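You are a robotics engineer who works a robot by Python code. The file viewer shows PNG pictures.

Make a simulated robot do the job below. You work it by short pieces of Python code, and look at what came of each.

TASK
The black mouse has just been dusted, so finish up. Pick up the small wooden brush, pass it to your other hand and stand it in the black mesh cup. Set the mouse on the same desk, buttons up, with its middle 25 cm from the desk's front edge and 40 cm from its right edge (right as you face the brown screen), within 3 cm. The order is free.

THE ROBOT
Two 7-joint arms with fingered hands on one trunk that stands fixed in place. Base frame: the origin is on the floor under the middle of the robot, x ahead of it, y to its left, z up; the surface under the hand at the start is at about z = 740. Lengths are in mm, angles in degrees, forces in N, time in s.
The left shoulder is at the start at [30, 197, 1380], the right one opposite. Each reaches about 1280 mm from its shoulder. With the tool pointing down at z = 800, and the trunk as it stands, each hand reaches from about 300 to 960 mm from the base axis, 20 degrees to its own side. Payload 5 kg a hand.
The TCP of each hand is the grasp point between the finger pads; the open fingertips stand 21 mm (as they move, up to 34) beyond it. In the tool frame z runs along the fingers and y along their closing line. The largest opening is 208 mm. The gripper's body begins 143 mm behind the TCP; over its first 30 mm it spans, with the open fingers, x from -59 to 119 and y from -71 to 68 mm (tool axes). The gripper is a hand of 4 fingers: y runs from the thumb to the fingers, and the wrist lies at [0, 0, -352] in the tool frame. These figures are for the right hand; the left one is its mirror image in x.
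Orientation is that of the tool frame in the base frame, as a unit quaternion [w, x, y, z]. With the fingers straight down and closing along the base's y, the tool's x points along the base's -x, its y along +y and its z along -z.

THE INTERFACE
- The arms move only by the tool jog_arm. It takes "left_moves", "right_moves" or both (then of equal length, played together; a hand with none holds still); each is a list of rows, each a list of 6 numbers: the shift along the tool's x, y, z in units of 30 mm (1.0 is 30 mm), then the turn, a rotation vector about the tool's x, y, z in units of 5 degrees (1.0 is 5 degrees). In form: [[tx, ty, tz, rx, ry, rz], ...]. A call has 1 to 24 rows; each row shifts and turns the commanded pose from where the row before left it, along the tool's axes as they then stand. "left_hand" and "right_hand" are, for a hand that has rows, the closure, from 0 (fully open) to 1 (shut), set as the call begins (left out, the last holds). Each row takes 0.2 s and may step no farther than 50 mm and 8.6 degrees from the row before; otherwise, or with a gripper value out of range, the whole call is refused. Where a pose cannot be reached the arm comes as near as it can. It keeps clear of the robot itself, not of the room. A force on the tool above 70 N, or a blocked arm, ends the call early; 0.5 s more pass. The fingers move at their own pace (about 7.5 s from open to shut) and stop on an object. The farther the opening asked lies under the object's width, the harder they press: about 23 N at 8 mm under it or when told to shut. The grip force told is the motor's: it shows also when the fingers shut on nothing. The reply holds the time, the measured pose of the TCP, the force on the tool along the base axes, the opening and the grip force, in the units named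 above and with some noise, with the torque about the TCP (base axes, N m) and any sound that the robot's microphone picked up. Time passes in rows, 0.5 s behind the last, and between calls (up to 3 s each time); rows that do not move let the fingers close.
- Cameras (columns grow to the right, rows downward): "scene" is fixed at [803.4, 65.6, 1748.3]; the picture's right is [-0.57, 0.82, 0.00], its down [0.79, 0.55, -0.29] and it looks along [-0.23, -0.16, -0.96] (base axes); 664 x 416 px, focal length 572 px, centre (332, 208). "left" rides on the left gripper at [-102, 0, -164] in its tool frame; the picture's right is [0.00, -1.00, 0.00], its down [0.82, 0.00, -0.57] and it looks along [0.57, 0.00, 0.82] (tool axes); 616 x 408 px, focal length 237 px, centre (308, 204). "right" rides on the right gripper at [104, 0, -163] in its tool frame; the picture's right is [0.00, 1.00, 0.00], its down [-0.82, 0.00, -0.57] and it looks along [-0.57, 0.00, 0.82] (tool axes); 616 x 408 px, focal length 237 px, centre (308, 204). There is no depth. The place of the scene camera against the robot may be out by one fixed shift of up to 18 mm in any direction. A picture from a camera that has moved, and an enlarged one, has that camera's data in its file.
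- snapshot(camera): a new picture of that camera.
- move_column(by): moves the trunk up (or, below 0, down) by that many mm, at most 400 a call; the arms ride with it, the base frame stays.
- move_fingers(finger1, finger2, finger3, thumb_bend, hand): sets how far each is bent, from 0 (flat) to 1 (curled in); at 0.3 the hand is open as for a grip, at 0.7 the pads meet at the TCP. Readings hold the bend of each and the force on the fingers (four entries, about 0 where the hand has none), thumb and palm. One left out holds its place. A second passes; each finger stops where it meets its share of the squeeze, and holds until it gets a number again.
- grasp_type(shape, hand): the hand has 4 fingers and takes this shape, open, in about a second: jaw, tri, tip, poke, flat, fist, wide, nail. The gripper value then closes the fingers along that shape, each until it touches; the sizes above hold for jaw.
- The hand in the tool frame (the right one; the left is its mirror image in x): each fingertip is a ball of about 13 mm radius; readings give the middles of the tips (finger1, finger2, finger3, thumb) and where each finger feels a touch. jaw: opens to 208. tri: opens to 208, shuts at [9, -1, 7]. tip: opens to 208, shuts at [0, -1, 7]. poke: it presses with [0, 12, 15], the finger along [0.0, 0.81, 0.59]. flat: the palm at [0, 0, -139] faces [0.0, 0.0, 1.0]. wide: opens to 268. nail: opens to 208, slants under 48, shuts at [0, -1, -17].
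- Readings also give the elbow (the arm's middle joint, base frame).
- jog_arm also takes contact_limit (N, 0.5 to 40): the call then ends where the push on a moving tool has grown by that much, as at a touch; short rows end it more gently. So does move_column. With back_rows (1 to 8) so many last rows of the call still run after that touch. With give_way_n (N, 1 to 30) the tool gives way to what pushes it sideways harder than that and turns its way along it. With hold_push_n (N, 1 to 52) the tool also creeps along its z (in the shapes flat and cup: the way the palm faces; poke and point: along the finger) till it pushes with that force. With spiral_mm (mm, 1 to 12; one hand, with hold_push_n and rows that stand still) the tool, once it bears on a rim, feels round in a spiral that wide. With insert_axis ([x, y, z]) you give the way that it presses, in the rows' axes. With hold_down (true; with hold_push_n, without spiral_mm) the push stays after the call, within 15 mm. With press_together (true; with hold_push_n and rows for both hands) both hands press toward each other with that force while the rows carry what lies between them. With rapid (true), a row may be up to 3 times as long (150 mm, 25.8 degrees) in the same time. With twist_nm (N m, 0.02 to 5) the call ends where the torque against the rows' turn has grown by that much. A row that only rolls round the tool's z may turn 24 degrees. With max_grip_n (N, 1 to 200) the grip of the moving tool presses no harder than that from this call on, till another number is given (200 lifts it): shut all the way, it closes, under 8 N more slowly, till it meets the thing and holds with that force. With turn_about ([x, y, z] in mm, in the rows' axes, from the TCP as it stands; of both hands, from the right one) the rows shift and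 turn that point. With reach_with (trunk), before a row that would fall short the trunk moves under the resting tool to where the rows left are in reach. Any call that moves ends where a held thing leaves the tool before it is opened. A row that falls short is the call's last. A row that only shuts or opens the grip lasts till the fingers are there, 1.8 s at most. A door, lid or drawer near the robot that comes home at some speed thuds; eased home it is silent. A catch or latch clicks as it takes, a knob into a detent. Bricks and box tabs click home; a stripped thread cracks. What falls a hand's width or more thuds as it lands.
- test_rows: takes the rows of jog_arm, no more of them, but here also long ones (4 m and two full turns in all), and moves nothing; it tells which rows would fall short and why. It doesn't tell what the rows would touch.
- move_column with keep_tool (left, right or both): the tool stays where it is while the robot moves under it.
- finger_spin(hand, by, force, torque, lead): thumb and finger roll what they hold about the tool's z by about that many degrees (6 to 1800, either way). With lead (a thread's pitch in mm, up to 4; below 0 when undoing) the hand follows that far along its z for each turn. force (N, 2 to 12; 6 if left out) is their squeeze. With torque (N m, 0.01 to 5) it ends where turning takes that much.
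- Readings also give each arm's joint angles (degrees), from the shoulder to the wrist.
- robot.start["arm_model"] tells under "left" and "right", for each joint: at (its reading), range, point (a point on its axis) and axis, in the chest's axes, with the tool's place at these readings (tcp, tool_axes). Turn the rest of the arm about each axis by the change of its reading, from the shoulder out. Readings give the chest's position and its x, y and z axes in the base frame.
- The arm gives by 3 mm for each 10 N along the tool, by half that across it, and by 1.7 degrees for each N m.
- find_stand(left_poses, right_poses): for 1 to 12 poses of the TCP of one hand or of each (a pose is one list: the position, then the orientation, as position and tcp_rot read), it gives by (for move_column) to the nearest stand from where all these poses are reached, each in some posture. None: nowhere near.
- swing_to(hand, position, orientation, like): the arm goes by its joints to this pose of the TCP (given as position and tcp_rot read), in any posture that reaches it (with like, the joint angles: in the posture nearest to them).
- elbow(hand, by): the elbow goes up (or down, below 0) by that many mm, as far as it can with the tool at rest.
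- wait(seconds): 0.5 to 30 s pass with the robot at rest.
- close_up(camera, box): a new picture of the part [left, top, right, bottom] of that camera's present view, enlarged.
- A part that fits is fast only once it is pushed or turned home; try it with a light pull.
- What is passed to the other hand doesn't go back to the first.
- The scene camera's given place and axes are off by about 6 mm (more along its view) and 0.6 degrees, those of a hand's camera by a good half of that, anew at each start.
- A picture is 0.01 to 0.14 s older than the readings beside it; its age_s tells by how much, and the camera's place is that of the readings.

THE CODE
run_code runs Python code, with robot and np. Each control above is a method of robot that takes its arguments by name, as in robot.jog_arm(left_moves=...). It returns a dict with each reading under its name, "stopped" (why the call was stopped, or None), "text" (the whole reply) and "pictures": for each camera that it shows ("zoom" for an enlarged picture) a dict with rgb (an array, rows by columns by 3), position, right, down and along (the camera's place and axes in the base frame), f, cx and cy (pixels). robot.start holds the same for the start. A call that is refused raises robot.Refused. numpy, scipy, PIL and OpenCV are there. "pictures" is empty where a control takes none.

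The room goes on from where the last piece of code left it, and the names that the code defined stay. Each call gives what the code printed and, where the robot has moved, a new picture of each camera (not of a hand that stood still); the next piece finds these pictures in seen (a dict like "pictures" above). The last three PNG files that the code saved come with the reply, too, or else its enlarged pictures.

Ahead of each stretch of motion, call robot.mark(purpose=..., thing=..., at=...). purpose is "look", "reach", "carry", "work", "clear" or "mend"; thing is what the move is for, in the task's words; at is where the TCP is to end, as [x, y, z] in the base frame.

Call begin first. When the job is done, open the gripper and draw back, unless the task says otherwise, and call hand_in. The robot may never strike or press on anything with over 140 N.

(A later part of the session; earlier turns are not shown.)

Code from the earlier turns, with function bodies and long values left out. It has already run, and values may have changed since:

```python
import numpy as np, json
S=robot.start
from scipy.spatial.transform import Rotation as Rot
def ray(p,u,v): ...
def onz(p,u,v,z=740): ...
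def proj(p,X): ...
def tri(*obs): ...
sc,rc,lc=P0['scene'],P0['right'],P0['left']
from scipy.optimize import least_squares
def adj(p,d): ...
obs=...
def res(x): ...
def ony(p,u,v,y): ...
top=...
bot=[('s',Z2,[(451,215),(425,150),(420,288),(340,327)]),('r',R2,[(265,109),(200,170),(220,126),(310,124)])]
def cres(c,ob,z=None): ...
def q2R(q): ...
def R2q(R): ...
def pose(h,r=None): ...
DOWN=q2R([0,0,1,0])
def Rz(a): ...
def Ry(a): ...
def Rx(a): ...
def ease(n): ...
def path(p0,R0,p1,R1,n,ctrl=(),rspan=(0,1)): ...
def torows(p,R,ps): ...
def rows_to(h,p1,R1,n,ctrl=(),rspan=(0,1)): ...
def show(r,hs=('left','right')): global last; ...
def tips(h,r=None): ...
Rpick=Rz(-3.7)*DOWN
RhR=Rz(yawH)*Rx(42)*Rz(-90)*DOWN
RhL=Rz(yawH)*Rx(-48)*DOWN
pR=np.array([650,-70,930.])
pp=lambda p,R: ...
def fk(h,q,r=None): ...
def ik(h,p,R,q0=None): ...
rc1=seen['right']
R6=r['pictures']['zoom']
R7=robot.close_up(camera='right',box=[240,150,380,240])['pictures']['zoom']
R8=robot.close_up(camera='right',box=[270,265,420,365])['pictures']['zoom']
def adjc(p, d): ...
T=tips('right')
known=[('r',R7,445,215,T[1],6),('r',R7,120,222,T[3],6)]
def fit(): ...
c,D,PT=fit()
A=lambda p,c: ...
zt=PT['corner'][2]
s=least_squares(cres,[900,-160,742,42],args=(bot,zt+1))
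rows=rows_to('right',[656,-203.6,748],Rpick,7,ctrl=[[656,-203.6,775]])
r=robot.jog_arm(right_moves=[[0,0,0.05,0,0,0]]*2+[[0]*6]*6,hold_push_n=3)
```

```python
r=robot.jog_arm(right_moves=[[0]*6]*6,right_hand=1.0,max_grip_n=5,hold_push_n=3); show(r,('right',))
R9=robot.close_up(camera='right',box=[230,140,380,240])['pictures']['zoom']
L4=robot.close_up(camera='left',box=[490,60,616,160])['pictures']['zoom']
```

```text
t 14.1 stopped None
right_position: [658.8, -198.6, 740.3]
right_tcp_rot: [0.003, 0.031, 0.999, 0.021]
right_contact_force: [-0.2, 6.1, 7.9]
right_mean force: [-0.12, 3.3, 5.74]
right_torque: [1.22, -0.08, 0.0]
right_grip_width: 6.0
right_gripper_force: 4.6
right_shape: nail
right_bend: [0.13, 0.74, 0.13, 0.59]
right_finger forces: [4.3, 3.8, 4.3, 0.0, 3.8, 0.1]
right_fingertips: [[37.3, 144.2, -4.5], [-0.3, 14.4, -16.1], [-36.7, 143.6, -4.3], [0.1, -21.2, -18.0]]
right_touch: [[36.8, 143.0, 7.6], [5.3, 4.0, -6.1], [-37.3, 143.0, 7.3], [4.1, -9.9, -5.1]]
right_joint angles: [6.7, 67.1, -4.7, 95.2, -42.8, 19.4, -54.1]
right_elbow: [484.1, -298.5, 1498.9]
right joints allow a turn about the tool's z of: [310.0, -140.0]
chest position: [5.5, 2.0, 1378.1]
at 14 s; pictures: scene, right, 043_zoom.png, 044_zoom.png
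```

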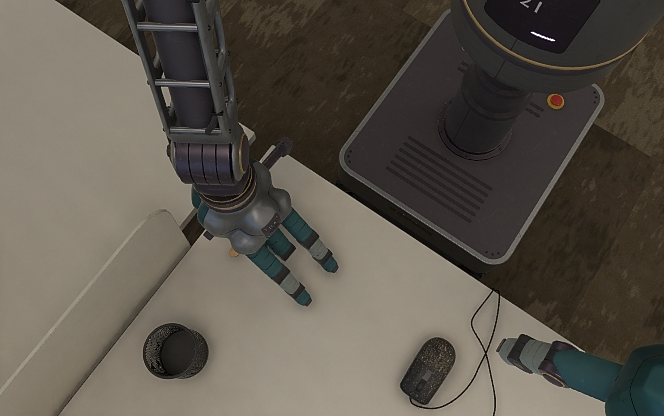

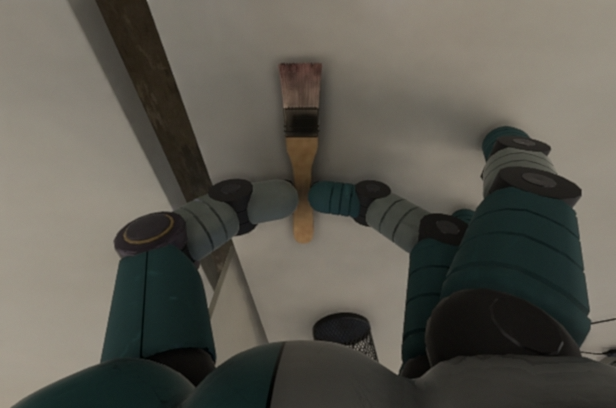

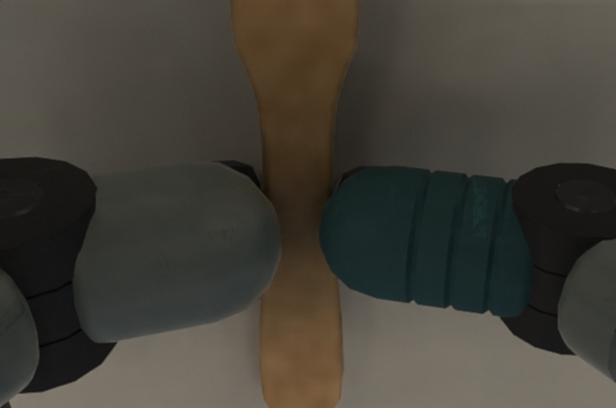

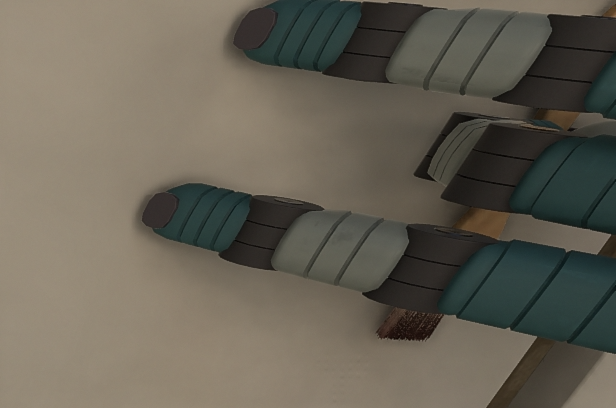

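```python
robot.mark(purpose='carry',thing='small wooden brush',at=[657,-203,788])
r=robot.jog_arm(right_moves=[[0,0,-8/30,0,0,0]]*6); show(r,('right',))
R9=robot.close_up(camera='right',box=[160,50,460,250])['pictures']['zoom']
L4=robot.close_up(camera='left',box=[470,70,616,190])['pictures']['zoom']
```

```text
t 15.8 stopped None
right_position: [656.9, -202.1, 785.2]
right_tcp_rot: [0.0, 0.032, 0.999, 0.003]
right_contact_force: [0.1, 0.1, 0.6]
right_torque: [-0.01, -0.03, 0.01]
right_grip_width: 6.0
right_gripper_force: 4.6
right_shape: nail
right_bend: [0.21, 0.74, 0.22, 0.59]
right_finger forces: [0.1, 3.9, 0.0, 0.1, 4.0, 0.0]
right_fingertips: [[37.5, 131.1, 1.9], [-0.3, 14.4, -16.1], [-37.0, 130.9, 1.9], [0.1, -21.2, -18.0]]
right_touch: [-, [5.0, 5.3, -5.8], -, [4.8, -10.1, -4.7]]
right_joint angles: [3.8, 62.7, -5.7, 98.5, -42.5, 21.8, -52.6]
right_elbow: [472.8, -288.9, 1539.5]
right joints allow a turn about the tool's z of: [310.0, -140.0]
chest position: [6.0, 1.6, 1378.1]
at 16 s; pictures: scene, right, 047_zoom.png, 048_zoom.png
```

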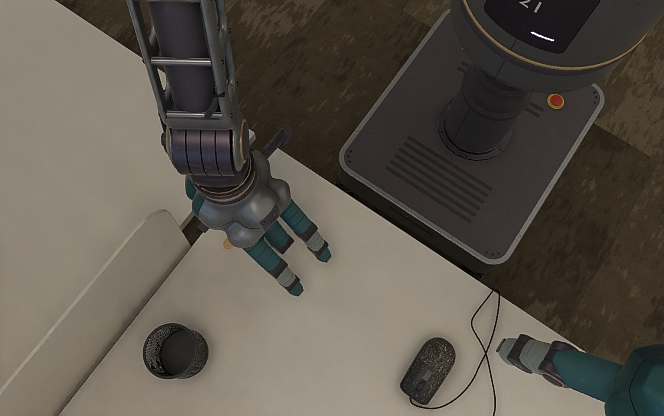

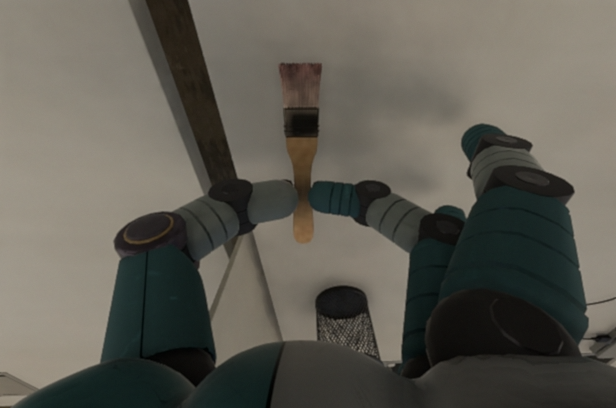

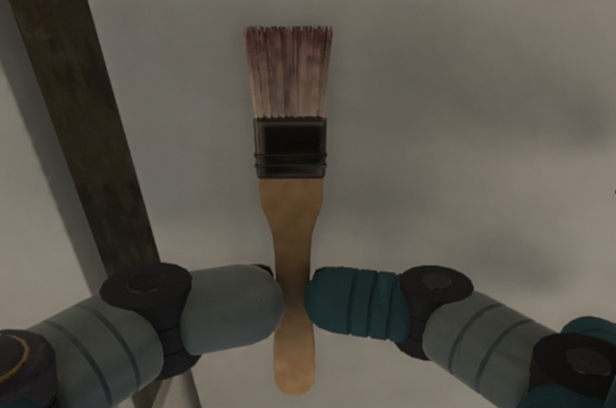

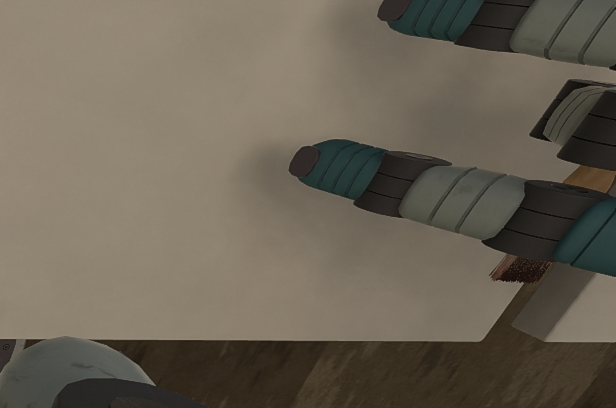

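```python
def tool_plane(p,u,v,h,z):
    o,d=ray(p,u,v); P,R=pose(h); o=R.inv().apply(o-P); d=R.inv().apply(d); return o+d*(z-o[2])/d[2]
for n,uv in dict(tip=(289,27),fer_top=(291,118),fer_bot=(292,179),end=(294,394)).items(): print(n,tool_plane(A(R9,'r'),*uv,'right',-7))
ferR=np.array([54,-4,-4.5])
ferW=pR+RhR.apply(ferR)
pL=ferW-RhL.apply([0,-1,7]); pLpre=pL-RhL.apply([0,0,65]); print(pL,pLpre)
robot.mark(purpose='carry',thing='small wooden brush',at=pR.tolist())
r=robot.grasp_type(shape='tip',hand='left'); last=r
rr=rows_to('right',pR,RhR,24,ctrl=[[652,-170,890]])
rl=rows_to('left',pLpre,RhL,24,ctrl=[pLpre-RhL.apply([0,0,70])],rspan=(0,0.9))
t=robot.test_rows(left_moves=rl,right_moves=rr)['text']; print(t)
if t.startswith('every row'):
    r=robot.jog_arm(left_moves=rl,right_moves=rr,left_hand=0.84); show(r)
```

```text
tip [87.2 -5.  -7. ]
fer_top [62.3 -5.  -7. ]
fer_bot [42.6 -5.  -7. ]
end [-58.5  -6.   -7. ]
[631.5 -31.  973.4] [ 615.    14.4 1016.9]
right max step mm 11.8 deg 4.5
left max step mm 18.9 deg 3.3
every row is in reach
left fingertips at the last pose, as now bent (base frame): [[608.0, 140.0, 909.0], [590.0, 82.0, 925.0], [538.0, 114.0, 909.0], [643.0, -66.0, 1103.0]]
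right fingertips at the last pose, as now bent (base frame): [[762.0, 1.0, 953.0], [666.0, -76.0, 942.0], [781.0, -50.0, 904.0], [633.0, -89.0, 943.0]]
t 22.5 stopped None
left_position: [614.7, 13.5, 1018.0]
left_tcp_rot: [0.071, -0.16, 0.899, -0.401]
left_contact_force: [-0.2, 0.3, 0.2]
left_torque: [0.0, 0.01, -0.01]
left_grip_width: 32.8
left_gripper_force: 0.1
left_shape: tip
left_bend: [0.0, 0.64, 0.0, 0.64]
left_finger forces: [0.0, 0.0, 0.1, 0.0, 0.1, 0.0]
left_fingertips: [[-36.5, 164.0, -19.8], [0.8, 30.1, 8.5], [37.7, 163.3, -19.5], [0.3, -31.7, 6.0]]
left_joint angles: [42.6, 49.8, 36.3, 124.1, 24.3, 5.9, 64.1]
left_elbow: [335.5, 523.6, 1563.9]
right_position: [648.9, -71.0, 929.8]
right_tcp_rot: [-0.291, 0.534, 0.767, 0.205]
right_contact_force: [0.5, -0.1, 0.5]
right_torque: [-0.02, 0.02, 0.0]
right_grip_width: 6.0
right_gripper_force: 5.4
right_shape: nail
right_bend: [0.21, 0.74, 0.22, 0.59]
right_finger forces: [0.0, 3.8, 0.0, 0.0, 3.8, 0.0]
right_fingertips: [[37.5, 131.1, 1.9], [-0.3, 14.4, -16.1], [-37.0, 130.9, 1.9], [0.1, -21.2, -18.0]]
right_touch: [-, [4.5, 4.8, -6.0], -, [4.6, -10.3, -5.0]]
right_joint angles: [22.9, 60.6, 15.7, 87.5, 3.0, 50.4, -33.1]
right_elbow: [433.3, -416.9, 1511.1]
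left joints allow a turn about the tool's z of: [330.0, -150.0]
right joints allow a turn about the tool's z of: [240.0, -180.0]
chest position: [5.9, 1.2, 1378.0]
at 22 s; pictures: scene, right, left
```

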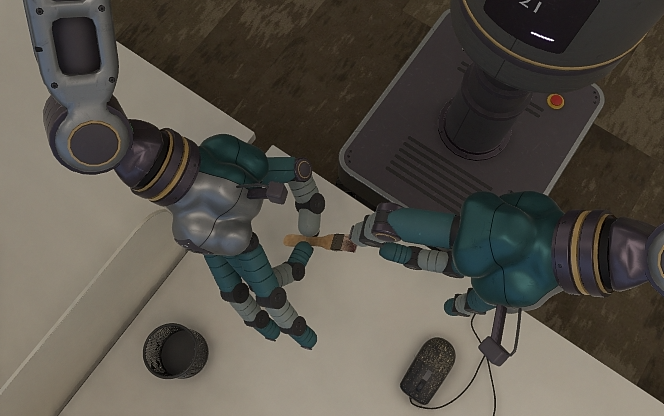

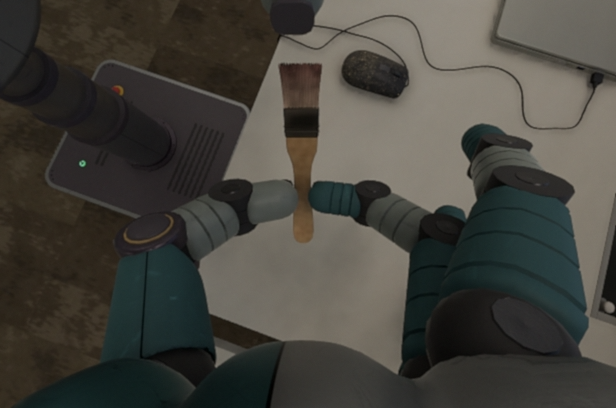

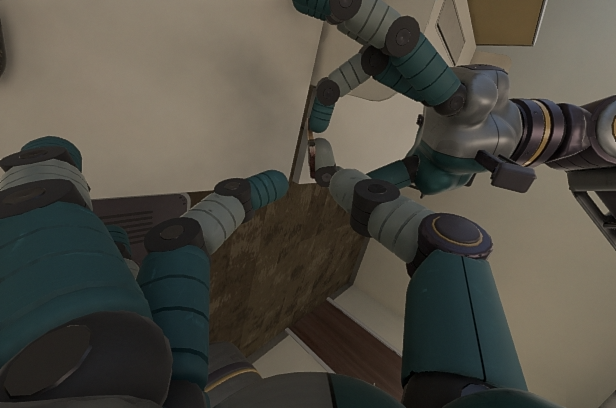

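```python
rc2=seen['right']; lc2=seen['left']; sc2=seen['scene']
L5=robot.close_up(camera='left',box=[230,100,390,206])['pictures']['zoom']
R10=robot.close_up(camera='right',box=[190,0,430,160])['pictures']['zoom']
Z5=robot.close_up(camera='scene',box=[270,195,420,290])['pictures']['zoom']
PR,RR=pose('right'); PL,RL=pose('left')
for n,v in dict(tip=[87,-5,-4.5],fer=[52.5,-5,-4.5],end=[-58,-6,-4.5]).items():
    W=PR+RR.apply(v); print(n,W,'inL',RL.inv().apply(W-PL),proj(A(L5,'l'),W),proj(A(R10,'r'),W),proj(A(Z5,'s'),W))
TL=tips('left'); TR=tips('right')
print('left tips',proj(A(L5,'l'),TL[[1,3]]),proj(A(R10,'r'),TL[[1,3]]),proj(A(Z5,'s'),TL[[1,3]]))
print('right tips',proj(A(L5,'l'),TR[[1,3]]),proj(A(Z5,'s'),TR[[1,3]]))
```

```text
tip [622.6 -14.7 991. ] inL [ 2.3  0.6 39.7] [304.6 273.9] [268.9 161.5] [388.2 201.1]
fer [631.6 -38.8 968.1] inL [ 2.2  0.5 74.2] [304.7 217.3] [274.1 310.9] [305.9 198.1]
end [ 659.4 -116.5  894.6] inL [  2.8   0.  184.7] [304.9 100.8] [281.8 612.2] [ 73.5 186.8]
left tips [[171.5 332. ]
 [452.9 336.8]] [[274.9   2.3]
 [266.1 -65.2]] [[523.1 241.6]
 [405.4 172.9]]
right tips [[342.1  91.8]
 [344.3 198.8]] [[149.6 237.5]
 [175.7 133.4]]
at 22 s; pictures: 054_zoom.png, 055_zoom.png, 056_zoom.png
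```

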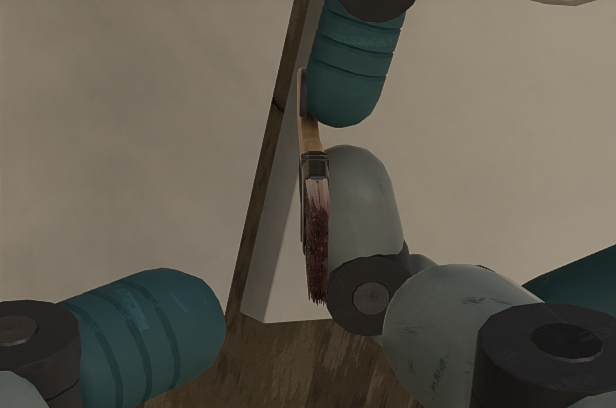

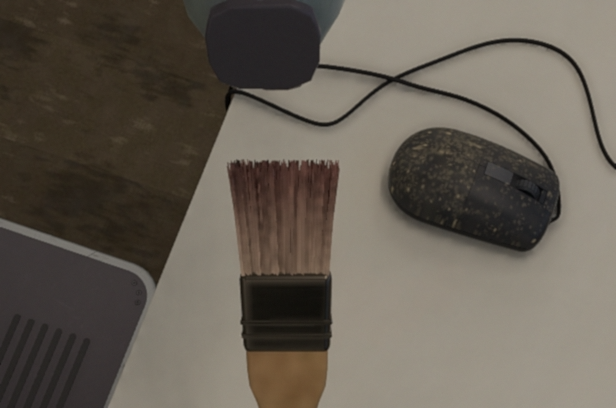

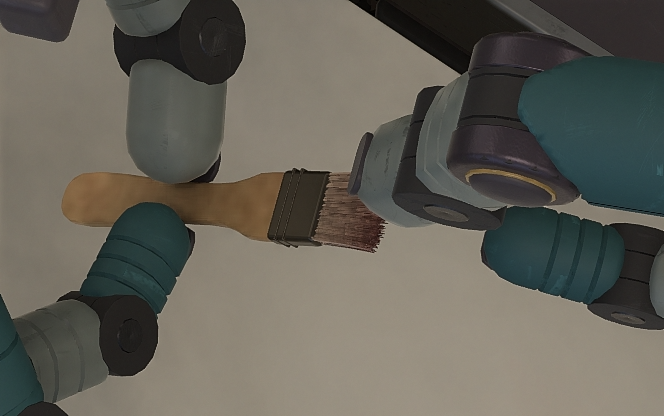

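```python
tgt=PL+RL.apply([-1,-2.2,65])
robot.mark(purpose='reach',thing='small wooden brush',at=tgt.tolist())
rl=rows_to('left',tgt,None,8)
r=robot.jog_arm(left_moves=rl,left_hand=0.88); show(r)
L6=robot.close_up(camera='left',box=[230,120,390,226])['pictures']['zoom']
R11=robot.close_up(camera='right',box=[190,30,430,190])['pictures']['zoom']
Z6=robot.close_up(camera='scene',box=[270,195,420,290])['pictures']['zoom']
```

```text
left max step mm 11.2 deg 0.0
t 24.5 stopped None
left_position: [631.4, -33.1, 975.1]
left_tcp_rot: [0.069, -0.159, 0.899, -0.401]
left_contact_force: [0.3, 0.1, 0.2]
left_torque: [0.0, 0.03, -0.04]
left_grip_width: 25.0
left_gripper_force: 0.2
left_shape: tip
left_bend: [0.0, 0.65, 0.0, 0.65]
left_finger forces: [0.0, 0.0, 0.0, 0.1, 0.1, 0.0]
left_fingertips: [[-36.5, 164.0, -19.8], [0.2, 25.9, 8.6], [37.7, 163.3, -19.5], [0.4, -27.8, 5.6]]
left_joint angles: [38.0, 57.4, 34.9, 120.2, 24.3, 1.2, 63.6]
left_elbow: [381.6, 502.8, 1514.3]
right_position: [649.0, -71.3, 929.7]
right_tcp_rot: [-0.29, 0.534, 0.767, 0.206]
right_contact_force: [0.3, -0.7, -0.3]
right_torque: [-0.01, 0.0, 0.0]
right_grip_width: 6.0
right_gripper_force: 4.9
right_shape: nail
right_bend: [0.21, 0.74, 0.22, 0.59]
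right_finger forces: [0.0, 3.8, 0.1, 0.0, 3.8, 0.1]
right_fingertips: [[37.5, 131.1, 1.9], [-0.3, 14.4, -16.1], [-37.0, 130.9, 1.9], [0.1, -21.2, -18.0]]
right_touch: [-, [4.6, 4.1, -5.5], -, [4.4, -10.8, -5.1]]
right_joint angles: [22.9, 60.5, 15.7, 87.6, 3.0, 50.4, -33.1]
right_elbow: [435.9, -415.2, 1511.5]
left joints allow a turn about the tool's z of: [340.0, -160.0]
chest position: [6.5, 0.6, 1377.3]
at 24 s; pictures: scene, left, 058_zoom.png, 059_zoom.png, 060_zoom.png
```

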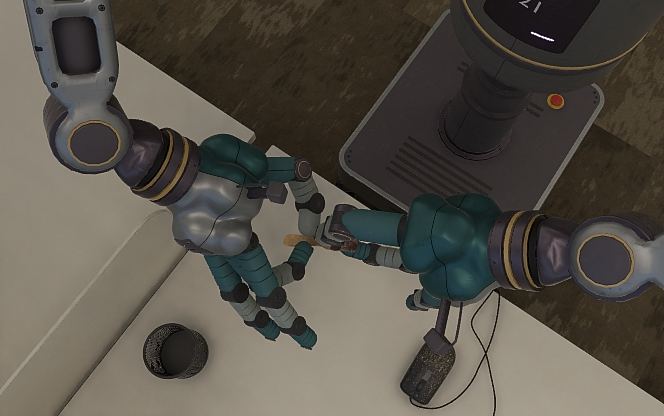

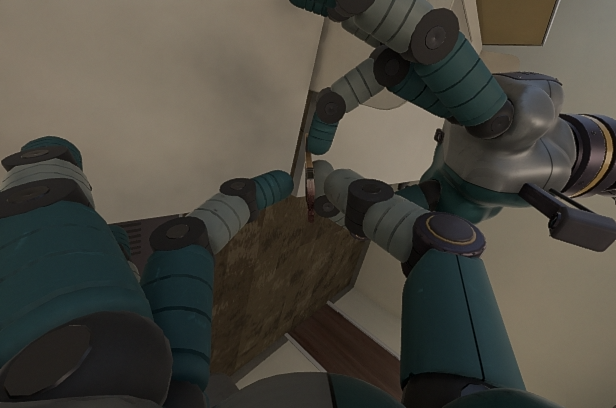

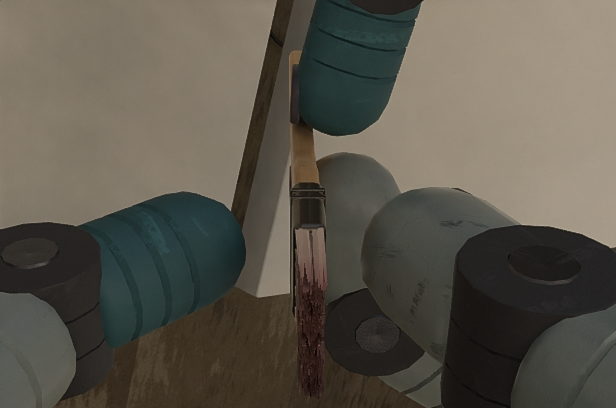

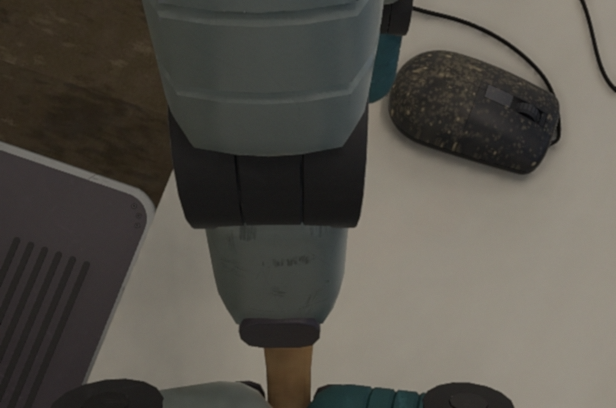

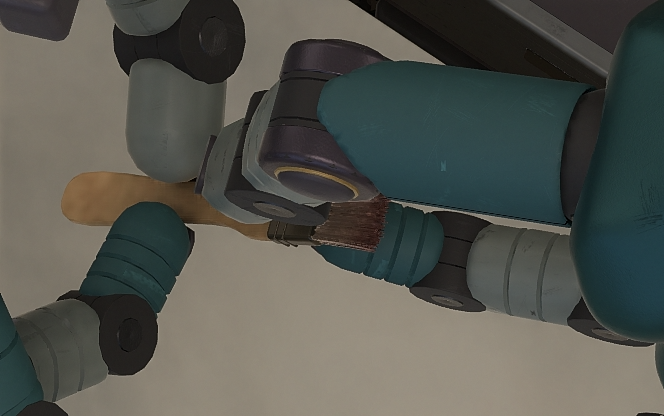

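```python
r=robot.jog_arm(left_moves=[[-0.7/30,-1/30,0,0,0,0]]+[[0]*6]*5,left_hand=1.0,max_grip_n=10); show(r)
L6=robot.close_up(camera='left',box=[230,120,390,226])['pictures']['zoom']
Z6=robot.close_up(camera='scene',box=[270,195,420,290])['pictures']['zoom']
```

```text
t 26.1 stopped None
left_position: [632.0, -32.7, 976.8]
left_tcp_rot: [0.07, -0.159, 0.899, -0.401]
left_contact_force: [0.9, 0.3, 0.3]
left_mean force: [0.05, 0.13, 0.14]
left_torque: [0.0, 0.04, 0.02]
left_grip_width: 4.9
left_gripper_force: 9.8
left_shape: tip
left_bend: [0.1, 0.7, 0.08, 0.69]
left_finger forces: [0.1, 8.3, 0.1, 0.0, 7.7, 0.1]
left_fingertips: [[-36.6, 149.3, -8.4], [-0.2, 13.8, 7.4], [36.9, 150.7, -8.6], [-0.2, -16.4, 4.9]]
left_touch: [-, [0.0, 2.7, 7.9], -, [-0.1, -3.6, 4.4]]
left_joint angles: [37.9, 57.2, 34.9, 120.2, 24.4, 1.3, 63.7]
left_elbow: [377.2, 502.3, 1512.9]
right_position: [649.0, -71.0, 930.0]
right_tcp_rot: [-0.29, 0.534, 0.767, 0.206]
right_contact_force: [-0.5, 0.0, 0.6]
right_mean force: [0.11, -0.03, 0.0]
right_torque: [-0.02, -0.04, 0.06]
right_grip_width: 6.0
right_gripper_force: 5.0
right_shape: nail
right_bend: [0.21, 0.74, 0.22, 0.59]
right_finger forces: [0.0, 3.8, 0.0, 0.0, 3.9, 0.1]
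right_fingertips: [[37.5, 131.1, 1.9], [-0.3, 14.4, -16.1], [-37.0, 130.9, 1.9], [0.1, -21.2, -18.0]]
right_touch: [-, [5.6, 5.2, -5.8], -, [6.7, -10.8, -5.0]]
right_joint angles: [22.8, 60.5, 15.7, 87.6, 3.0, 50.4, -33.1]
right_elbow: [436.3, -409.3, 1512.9]
left joints allow a turn about the tool's z of: [340.0, -160.0]
chest position: [6.4, 0.6, 1377.3]
at 26 s; pictures: scene, left, 063_zoom.png, 064_zoom.png
```

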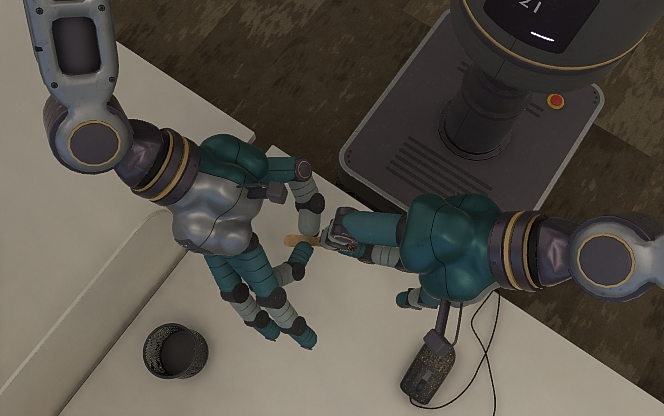

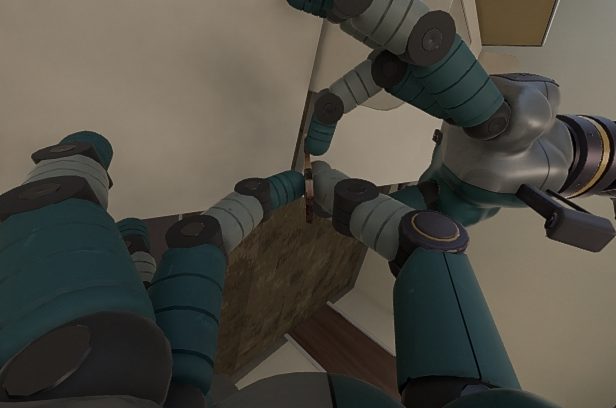

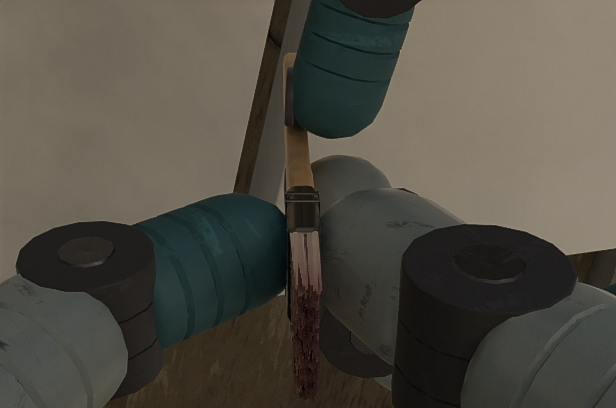

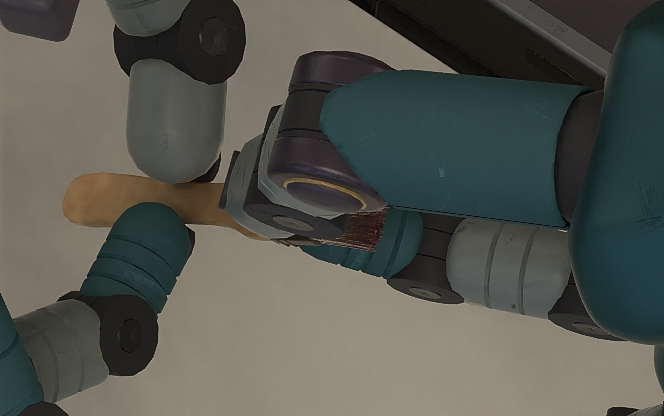

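```python
park=np.array([560,-450,1080.])
robot.mark(purpose='clear',thing='small wooden brush',at=park.tolist())
PR,RR=pose('right')
ps=path(PR,RR,park,DOWN,20,ctrl=[PR-RR.apply([0,0,190])],rspan=(0.2,1))
for p,R in ps[::2]: print(p,p+R.apply([37,164,-18]),p+R.apply([-37,164,-18]))
rr=[[0]*6]*4+torows(PR,RR,ps); a=np.array(rr); print(np.linalg.norm(a[:,:3],axis=1).max()*30,np.linalg.norm(a[:,3:],axis=1).max()*5)
t=robot.test_rows(right_moves=rr)['text']; print(t)
if t.startswith('every row'):
    r=robot.jog_arm(right_moves=rr,right_hand=0.7); show(r)
    L7=robot.close_up(camera='left',box=[230,120,390,226])['pictures']['zoom']
    Z7=robot.close_up(camera='scene',box=[270,195,420,290])['pictures']['zoom']
```

```text
[649.6 -72.7 932. ] [797.9  -1.5 971.1] [817.3 -53.3 921.9]
[653.8 -87.  947.8] [802.1 -15.8 986.9] [821.5 -67.6 937.7]
[ 658.8 -118.7  977. ] [ 807.1  -47.5 1016.1] [826.4 -99.3 966.9]
[ 657.9 -168.3 1011.1] [ 792.2  -76.1 1056.2] [ 821.8 -127.  1011.5]
[ 648.8 -222.3 1037.3] [ 756.4 -102.  1087.4] [ 800.4 -148.6 1050.5]
[ 633.2 -278.  1056. ] [ 708.8 -135.3 1105.9] [ 765.  -174.4 1077.8]
[ 612.9 -334.  1068.5] [ 652.9 -175.8 1113.1] [ 718.5 -204.5 1094.3]
[ 589.4 -388.9 1076.1] [ 592.8 -223.4 1110.5] [ 664.4 -239.4 1100.8]
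[ 570.9 -428.1 1079.1] [ 548.1 -262.4 1103.5] [ 621.8 -268.3 1100.2]
[ 561.2 -447.6 1079.9] [ 525.8 -283.3 1098.7] [ 599.8 -284.  1098.3]
30.41289074634214 6.915809200615469
every row is in reach
right fingertips at the last pose, as now bent (base frame): [[523.0, -319.0, 1077.0], [560.0, -436.0, 1095.0], [597.0, -319.0, 1077.0], [560.0, -471.0, 1097.0]]
t 33.5 stopped None
left_position: [631.5, -33.2, 976.4]
left_tcp_rot: [0.07, -0.159, 0.899, -0.401]
left_contact_force: [-0.2, -0.1, -0.7]
left_torque: [0.02, 0.01, -0.05]
left_grip_width: 4.6
left_gripper_force: 10.0
left_shape: tip
left_bend: [0.25, 0.7, 0.25, 0.69]
left_finger forces: [0.0, 7.8, 0.0, 0.0, 7.8, 0.0]
left_fingertips: [[-37.3, 124.7, 5.7], [-0.2, 13.8, 7.4], [37.4, 123.6, 6.1], [-0.2, -16.4, 4.9]]
left_touch: [-, [-0.5, 3.2, 8.4], -, [-0.3, -3.0, 4.9]]
left_joint angles: [37.9, 57.2, 34.9, 120.1, 24.4, 1.3, 63.7]
left_elbow: [378.2, 499.1, 1512.9]
right_position: [558.7, -448.5, 1078.1]
right_tcp_rot: [-0.001, -0.001, 1.0, 0.001]
right_contact_force: [-0.2, -0.3, 0.2]
right_torque: [-0.01, -0.02, -0.02]
right_grip_width: 63.0
right_gripper_force: 0.1
right_shape: nail
right_bend: [0.0, 0.6, 0.0, 0.5]
right_finger forces: [0.1, 0.1, 0.0, 0.0, 0.0, 0.0]
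right_fingertips: [[36.8, 164.2, -18.8], [-0.8, 43.1, -0.6], [-37.0, 163.9, -18.8], [0.7, -47.0, -4.7]]
right_joint angles: [33.9, 23.8, 13.8, 112.2, -36.8, 43.0, -84.7]
right_elbow: [228.1, -453.9, 1735.1]
right joints allow a turn about the tool's z of: [340.0, -100.0]
chest position: [4.9, -1.6, 1378.1]
at 33 s; pictures: scene, right, 068_zoom.png, 069_zoom.png
```

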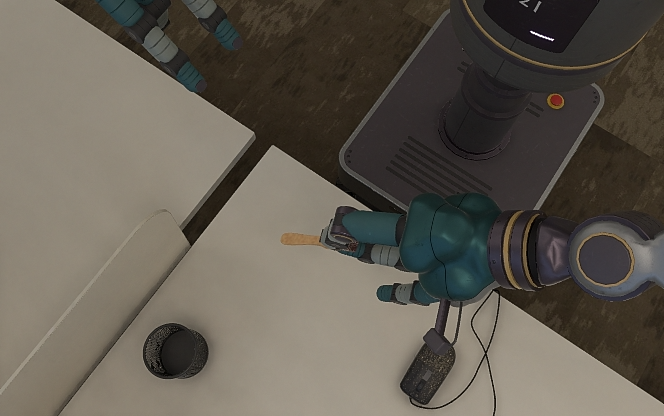

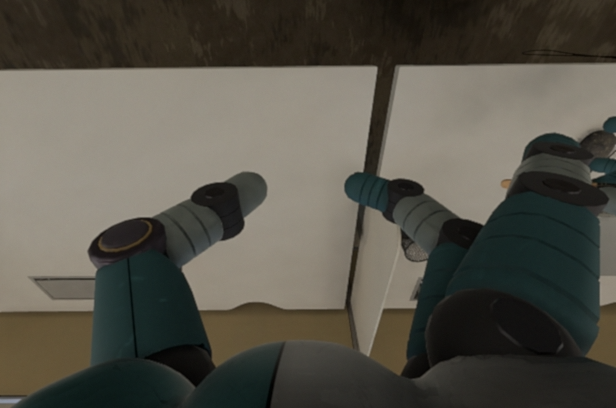

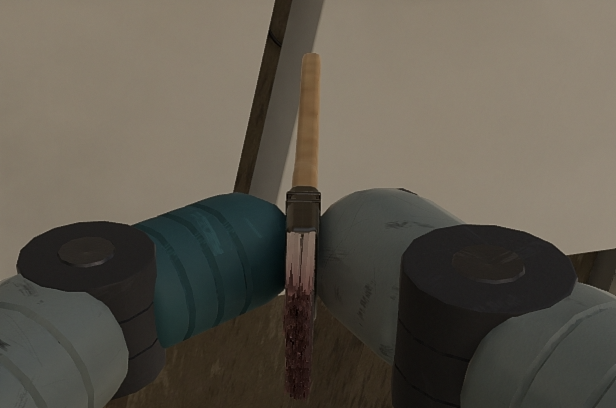

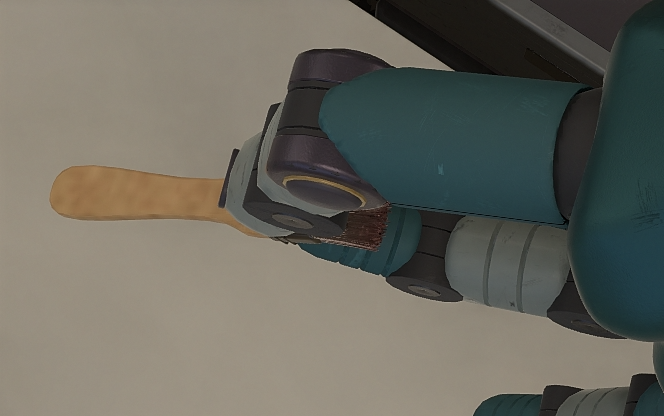

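```python
PL,RL=pose('left')
E,e=tri((A(L7,'l'),311,54),(A(Z7,'s'),50,190)); print(E,e,RL.inv().apply(E-PL))
footL=np.array([1.5,-3,119.])
Rcup=Ry(-20)*DOWN
pre=np.array([893,-169,862.])-Rcup.apply(footL); print(pre)
robot.mark(purpose='carry',thing='small wooden brush',at=(np.array([914,-169,745.])-Rcup.apply(footL)).tolist())
rl=rows_to('left',pre,Rcup,18,ctrl=[[790,-140,1030]],rspan=(0,0.92))
t=robot.test_rows(left_moves=rl)['text']; print(t)
if t.startswith('every row'):
    r=robot.jog_arm(left_moves=rl); show(r,('left',))
    L8=robot.close_up(camera='left',box=[210,70,410,202])['pictures']['zoom']
    Z8=robot.close_up(camera='scene',box=[90,280,290,405])['pictures']['zoom']
    R12=robot.close_up(camera='right',box=[360,200,510,300])['pictures']['zoom']
```

```text
[ 668.4 -122.2  893.9] [3.4, 3.4] [ -4.3  -3.  126.7]
[ 853.7 -166.   974.3]
left max step mm 20.7 deg 4.4
every row is in reach
left fingertips at the last pose, as now bent (base frame): [[892.0, -42.0, 983.0], [858.0, -152.0, 968.0], [823.0, -42.0, 957.0], [857.0, -182.0, 970.0]]
t 38.1 stopped None
left_position: [854.6, -166.1, 974.5]
left_tcp_rot: [0.175, -0.001, 0.985, 0.002]
left_contact_force: [-0.1, 0.4, -0.8]
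left_torque: [-0.02, 0.02, -0.01]
left_grip_width: 4.6
left_gripper_force: 10.1
left_shape: tip
left_bend: [0.26, 0.7, 0.25, 0.69]
left_finger forces: [0.1, 7.8, 0.1, 0.0, 7.9, 0.0]
left_fingertips: [[-37.3, 124.7, 5.7], [-0.2, 13.8, 7.4], [37.4, 123.6, 6.1], [-0.2, -16.4, 4.9]]
left_touch: [-, [0.1, 2.4, 7.1], -, [-0.1, -2.5, 5.7]]
left_joint angles: [-44.4, 75.0, -35.6, 73.4, 13.4, 29.2, 110.9]
left_elbow: [382.0, -66.1, 1571.7]
left joints allow a turn about the tool's z of: [330.0, -90.0]
chest position: [4.9, -3.7, 1380.2]
at 38 s; pictures: scene, left, 073_zoom.png, 074_zoom.png, 075_zoom.png
```

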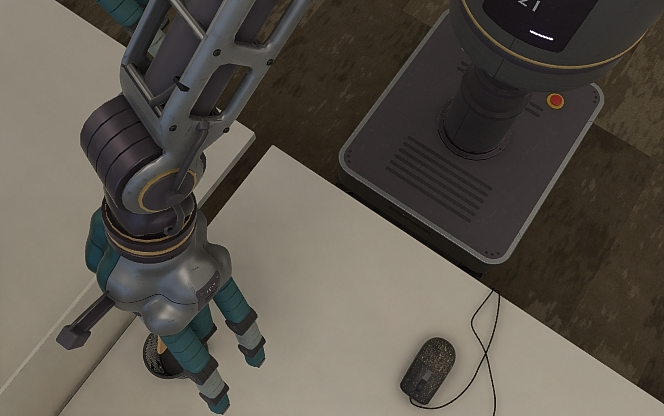

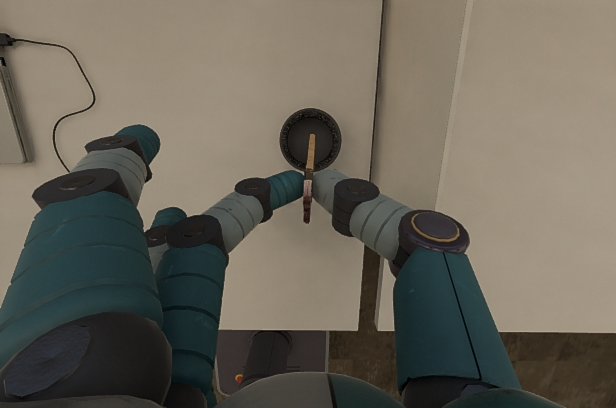

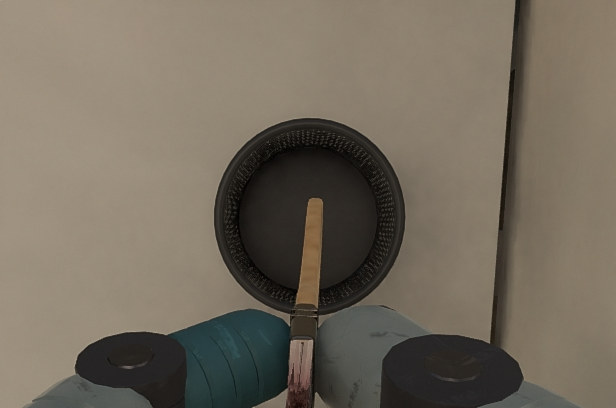

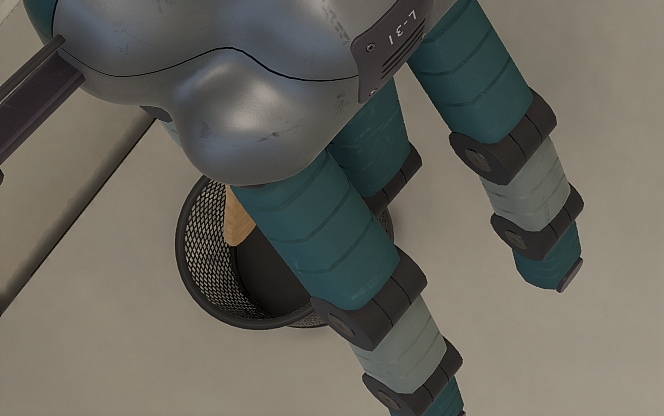

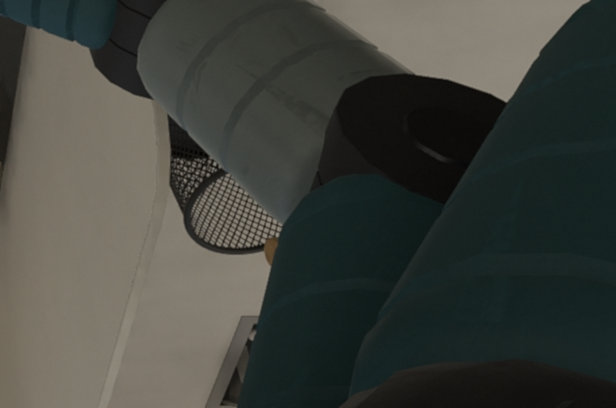

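```python
lc3=seen['left']
PL,RL=pose('left')
E,e=tri((A(L8,'l'),315,201),(A(Z8,'s'),234,245),(A(R12,'r'),265,250)); print(E,e,RL.inv().apply(E-PL))
topL=[('l',L8,[(215,215),(405,215),(310,118),(243,148),(377,148),(243,283),(377,283)])]
s=least_squares(cres,[900,-160,830,42],args=(top+topL,));print('top',s.x,s.fun)
s=least_squares(cres,[900,-160,830,42],args=(topL,830));print('topL',s.x,s.fun)
print('edges',onz(A(lc3,'l'),359,331,740.5),onz(A(lc3,'l'),220,330,740.5),onz(A(L8,'l'),491,340,740.5),onz(A(L8,'l'),515,5,740.5))
```

```text
[ 903.8 -170.1  859.1] [0.4, 1.7, 1.8] [ -6.4  -4.5 125.3]
top [ 896.7 -168.7  828.2   42.3] [ 1.3  0.7 -1.4 -1.1  2.2  0.2 -1.1 -0.1 -2.1  1.3 -0.1  0.7  1.1 -0.3
  0.9  0.6  0.3 -0.4  0.3  0.1 -0.6 -1.  -1.5]
topL [ 897.5 -168.3  838.9   41.5] [ 0.4  0.4  0.  -0.2 -0.3 -0.3 -0.2]
edges [ 504.2 -276.7  740.5] [504.1  21.8 740.5] [ 830.2 -275.4  740.5] [1006.7 -275.2  740.5]
at 38 s; pictures: none, as the robot has not moved
```

```python
footL=np.array([-5,-4,124.])
tgt=np.array([914,-168.5,752.])-Rcup.apply(footL); print(tgt)
robot.mark(purpose='carry',thing='small wooden brush',at=(tgt-[0,0,8]).tolist())
r=robot.jog_arm(left_moves=rows_to('left',tgt,Rcup,10)); last=r; print(r['left_position'],r['left_contact_force'],r['stopped'])
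p,R=pose('left'); d=R.inv().apply([0,0,-2.5])/30
r=robot.jog_arm(left_moves=[[*map(float,d),0,0,0]]*5,contact_limit=1.5); show(r,('left',))
L9=robot.close_up(camera='left',box=[210,90,410,222])['pictures']['zoom']
Z9=robot.close_up(camera='scene',box=[90,280,290,405])['pictures']['zoom']
R13=robot.close_up(camera='right',box=[360,200,510,300])['pictures']['zoom']
```

```text
[ 866.9 -164.5  866.8]
left max step mm 15.0 deg 0.0
[869.2, -163.9, 866.4] [0.4, 0.0, 0.1] None
t 42.2 stopped stopped in row 5 (left hand): the force on the tool changed by as much as was asked; the commanded pose now lies on the row's line, as far along as the tool got
left_position: [868.3, -163.9, 857.8]
left_tcp_rot: [0.175, -0.001, 0.985, 0.002]
left_contact_force: [-1.7, -1.1, 0.5]
left_torque: [0.0, -0.01, 0.01]
left_grip_width: 4.0
left_gripper_force: 10.0
left_shape: tip
left_bend: [0.26, 0.7, 0.25, 0.69]
left_finger forces: [0.0, 8.3, 0.0, 0.0, 8.4, 0.0]
left_fingertips: [[-37.3, 124.7, 5.7], [1.2, 12.3, 7.5], [37.4, 123.6, 6.1], [-0.2, -16.4, 4.9]]
left_touch: [-, [0.3, 3.3, 8.5], -, [-0.6, -3.4, 5.6]]
left_joint angles: [-39.4, 85.5, -34.3, 66.0, 14.8, 25.1, 111.2]
left_elbow: [415.1, -67.5, 1482.3]
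left joints allow a turn about the tool's z of: [330.0, -80.0]
chest position: [4.9, -3.7, 1380.2]
stopped in row 5 (left hand): the force on the tool changed by as much as was asked; the commanded pose now lies on the row's line, as far along as the tool got
at 42 s; pictures: scene, left, 079_zoom.png, 080_zoom.png, 081_zoom.png
```

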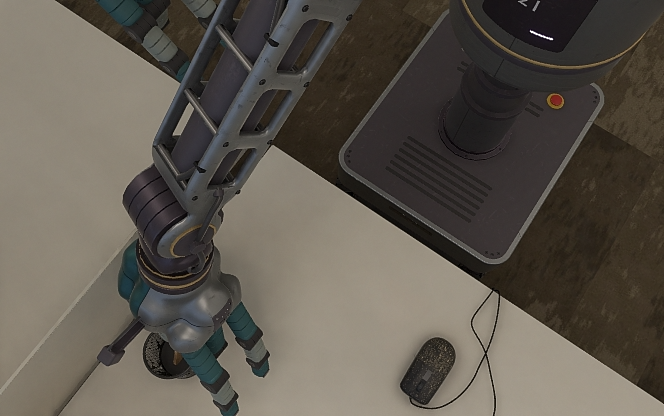

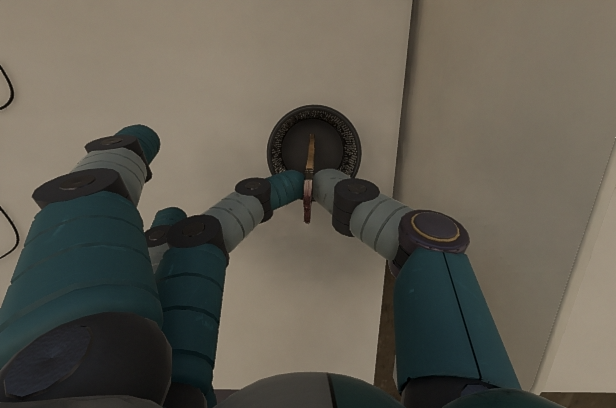

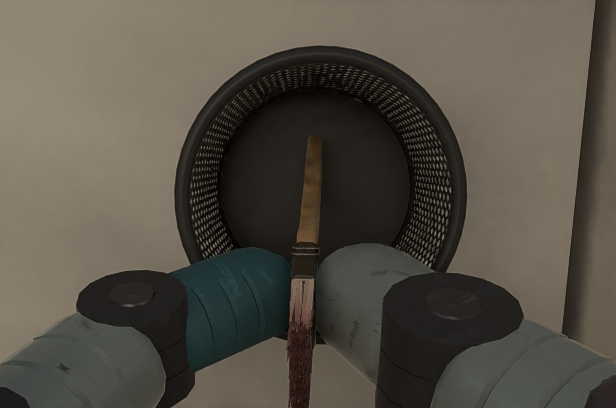

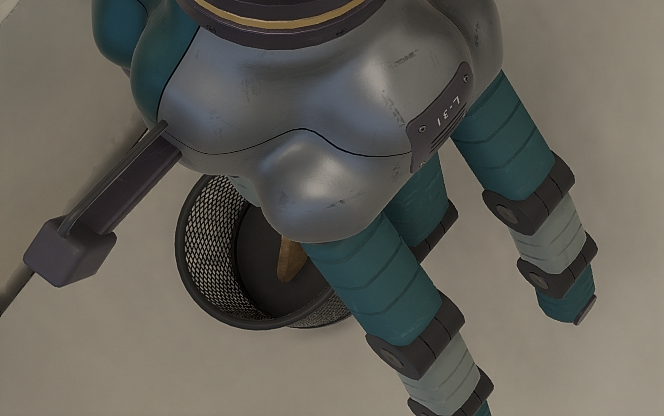

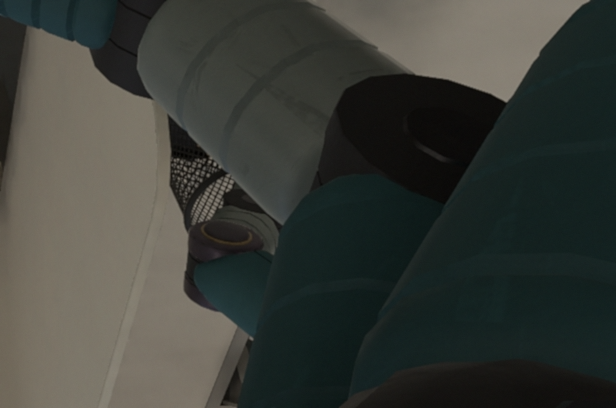

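```python
p,R=pose('left')
robot.mark(purpose='clear',thing='small wooden brush',at=(p+[0,0,75]).tolist())
r=robot.jog_arm(left_moves=[[0]*6]*6,left_hand=0.81); show(r,('left',))
L10=robot.close_up(camera='left',box=[210,90,410,242])['pictures']['zoom']
if max(r['left_finger forces'])<1:
    r=robot.jog_arm(left_moves=rows_to('left',p+[0,0,75],None,6)); show(r,('left',))
    L11=robot.close_up(camera='left',box=[210,90,410,242])['pictures']['zoom']
```

```text
t 44.5 stopped None
left_position: [868.4, -164.0, 857.4]
left_tcp_rot: [0.175, -0.001, 0.985, 0.002]
left_contact_force: [-0.9, 0.1, 0.3]
left_mean force: [-0.01, 0.11, 0.65]
left_torque: [-0.02, -0.02, -0.03]
left_grip_width: 39.6
left_gripper_force: 0.0
left_shape: tip
left_bend: [0.0, 0.62, 0.0, 0.62]
left_finger forces: [0.0, 0.0, 0.0, 0.0, 0.1, 0.0]
left_fingertips: [[-36.8, 165.2, -21.5], [0.2, 33.1, 6.6], [36.9, 161.7, -17.6], [-0.7, -34.7, 5.4]]
left_joint angles: [-39.4, 85.5, -34.3, 66.0, 14.8, 25.1, 111.2]
left_elbow: [413.5, -67.9, 1480.1]
left joints allow a turn about the tool's z of: [330.0, -80.0]
chest position: [5.0, -3.7, 1380.2]
left max step mm 17.2 deg 0.0
t 46.2 stopped None
left_position: [867.0, -163.4, 932.9]
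left_tcp_rot: [0.175, -0.001, 0.985, 0.002]
left_contact_force: [-0.3, 0.8, -0.1]
left_torque: [-0.02, -0.02, -0.01]
left_grip_width: 39.6
left_gripper_force: 0.0
left_shape: tip
left_bend: [0.0, 0.62, 0.0, 0.62]
left_finger forces: [0.0, 0.0, 0.1, 0.0, 0.0, 0.0]
left_fingertips: [[-36.6, 163.9, -19.7], [0.2, 33.1, 6.6], [36.9, 161.7, -17.6], [-0.7, -34.7, 5.4]]
left_joint angles: [-42.1, 79.1, -35.3, 69.7, 14.5, 28.3, 110.4]
left_elbow: [398.9, -66.8, 1536.8]
left joints allow a turn about the tool's z of: [330.0, -80.0]
chest position: [5.0, -3.7, 1380.2]
at 46 s; pictures: scene, left, 084_zoom.png, 086_zoom.png
```

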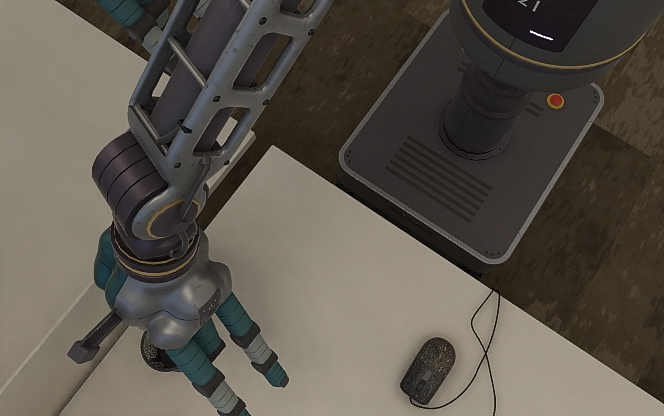

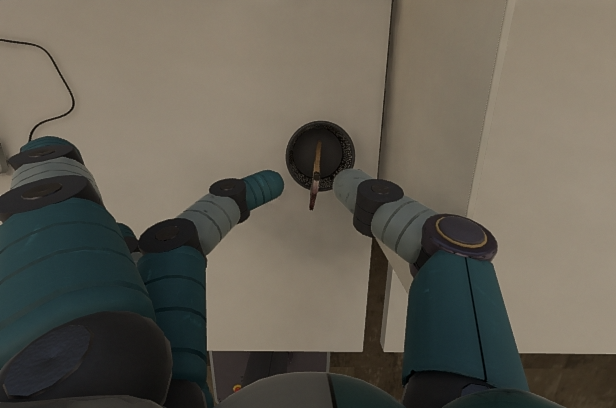

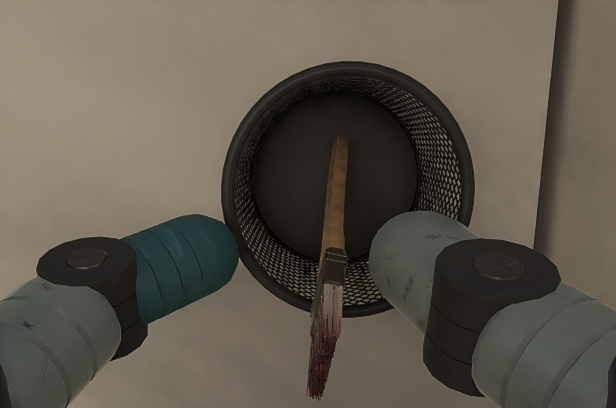

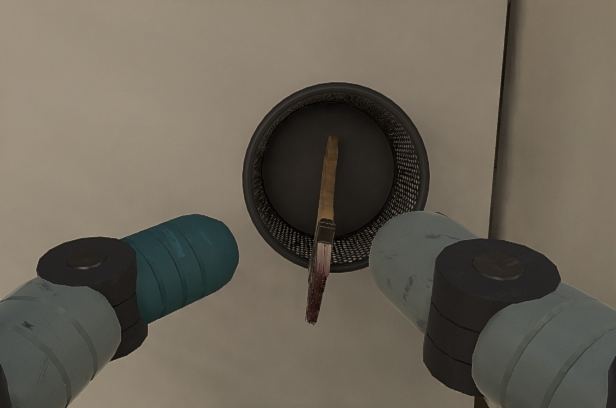

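```python
s=least_squares(cres,[900,-160,830,42],args=([('l',L11,[(243,178),(429,175),(335,83),(270,111),(401,111),(270,243)])],830));print('cup now',s.x,s.fun)
Rm=Rz(1)*DOWN
robot.mark(purpose='reach',thing='black mouse',at=[680,182,766])
rl=rows_to('left',[680,182,890],Rm,16,ctrl=[[740,80,970]])
t=robot.test_rows(left_moves=rl)['text']; print(t)
if t.startswith('every row'):
    r=robot.jog_arm(left_moves=rl,left_hand=0.0); print(r['stopped'])
    r=robot.grasp_type(shape='jaw',hand='left'); show(r,('left',))
    L12=robot.close_up(camera='left',box=[200,50,420,196])['pictures']['zoom']
    Z10=robot.close_up(camera='scene',box=[110,295,270,395])['pictures']['zoom']
```

```text
cup now [ 889.5 -178.9  831.2   41.8] [ 0.2  0.4 -0.   0.2 -0.4 -0.3]
left max step mm 34.8 deg 1.7
every row is in reach
left fingertips at the last pose, as now bent (base frame): [[717.0, 347.0, 909.0], [682.0, 215.0, 881.0], [643.0, 343.0, 906.0], [683.0, 147.0, 884.0]]
None
t 50.7 stopped None
left_position: [681.9, 182.3, 889.4]
left_tcp_rot: [-0.001, -0.006, 1.0, -0.002]
left_contact_force: [0.0, -1.5, 0.3]
left_torque: [0.01, -0.04, 0.0]
left_grip_width: 208.0
left_gripper_force: 0.1
left_shape: jaw
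left_bend: [0.29, 0.3, 0.29, 0.23]
left_finger forces: [0.0, 0.0, 0.1, 0.1, 0.0, 0.1]
left_fingertips: [[-37.0, 119.9, 7.0], [-0.4, 117.2, 7.7], [37.1, 118.1, 8.4], [0.0, -118.7, 5.9]]
left_joint angles: [-17.6, 58.6, -28.2, 99.3, 9.1, 26.4, 84.4]
left_elbow: [443.2, 167.8, 1622.5]
chest position: [6.2, -2.5, 1379.1]
at 51 s; pictures: scene, left, 091_zoom.png, 092_zoom.png
```

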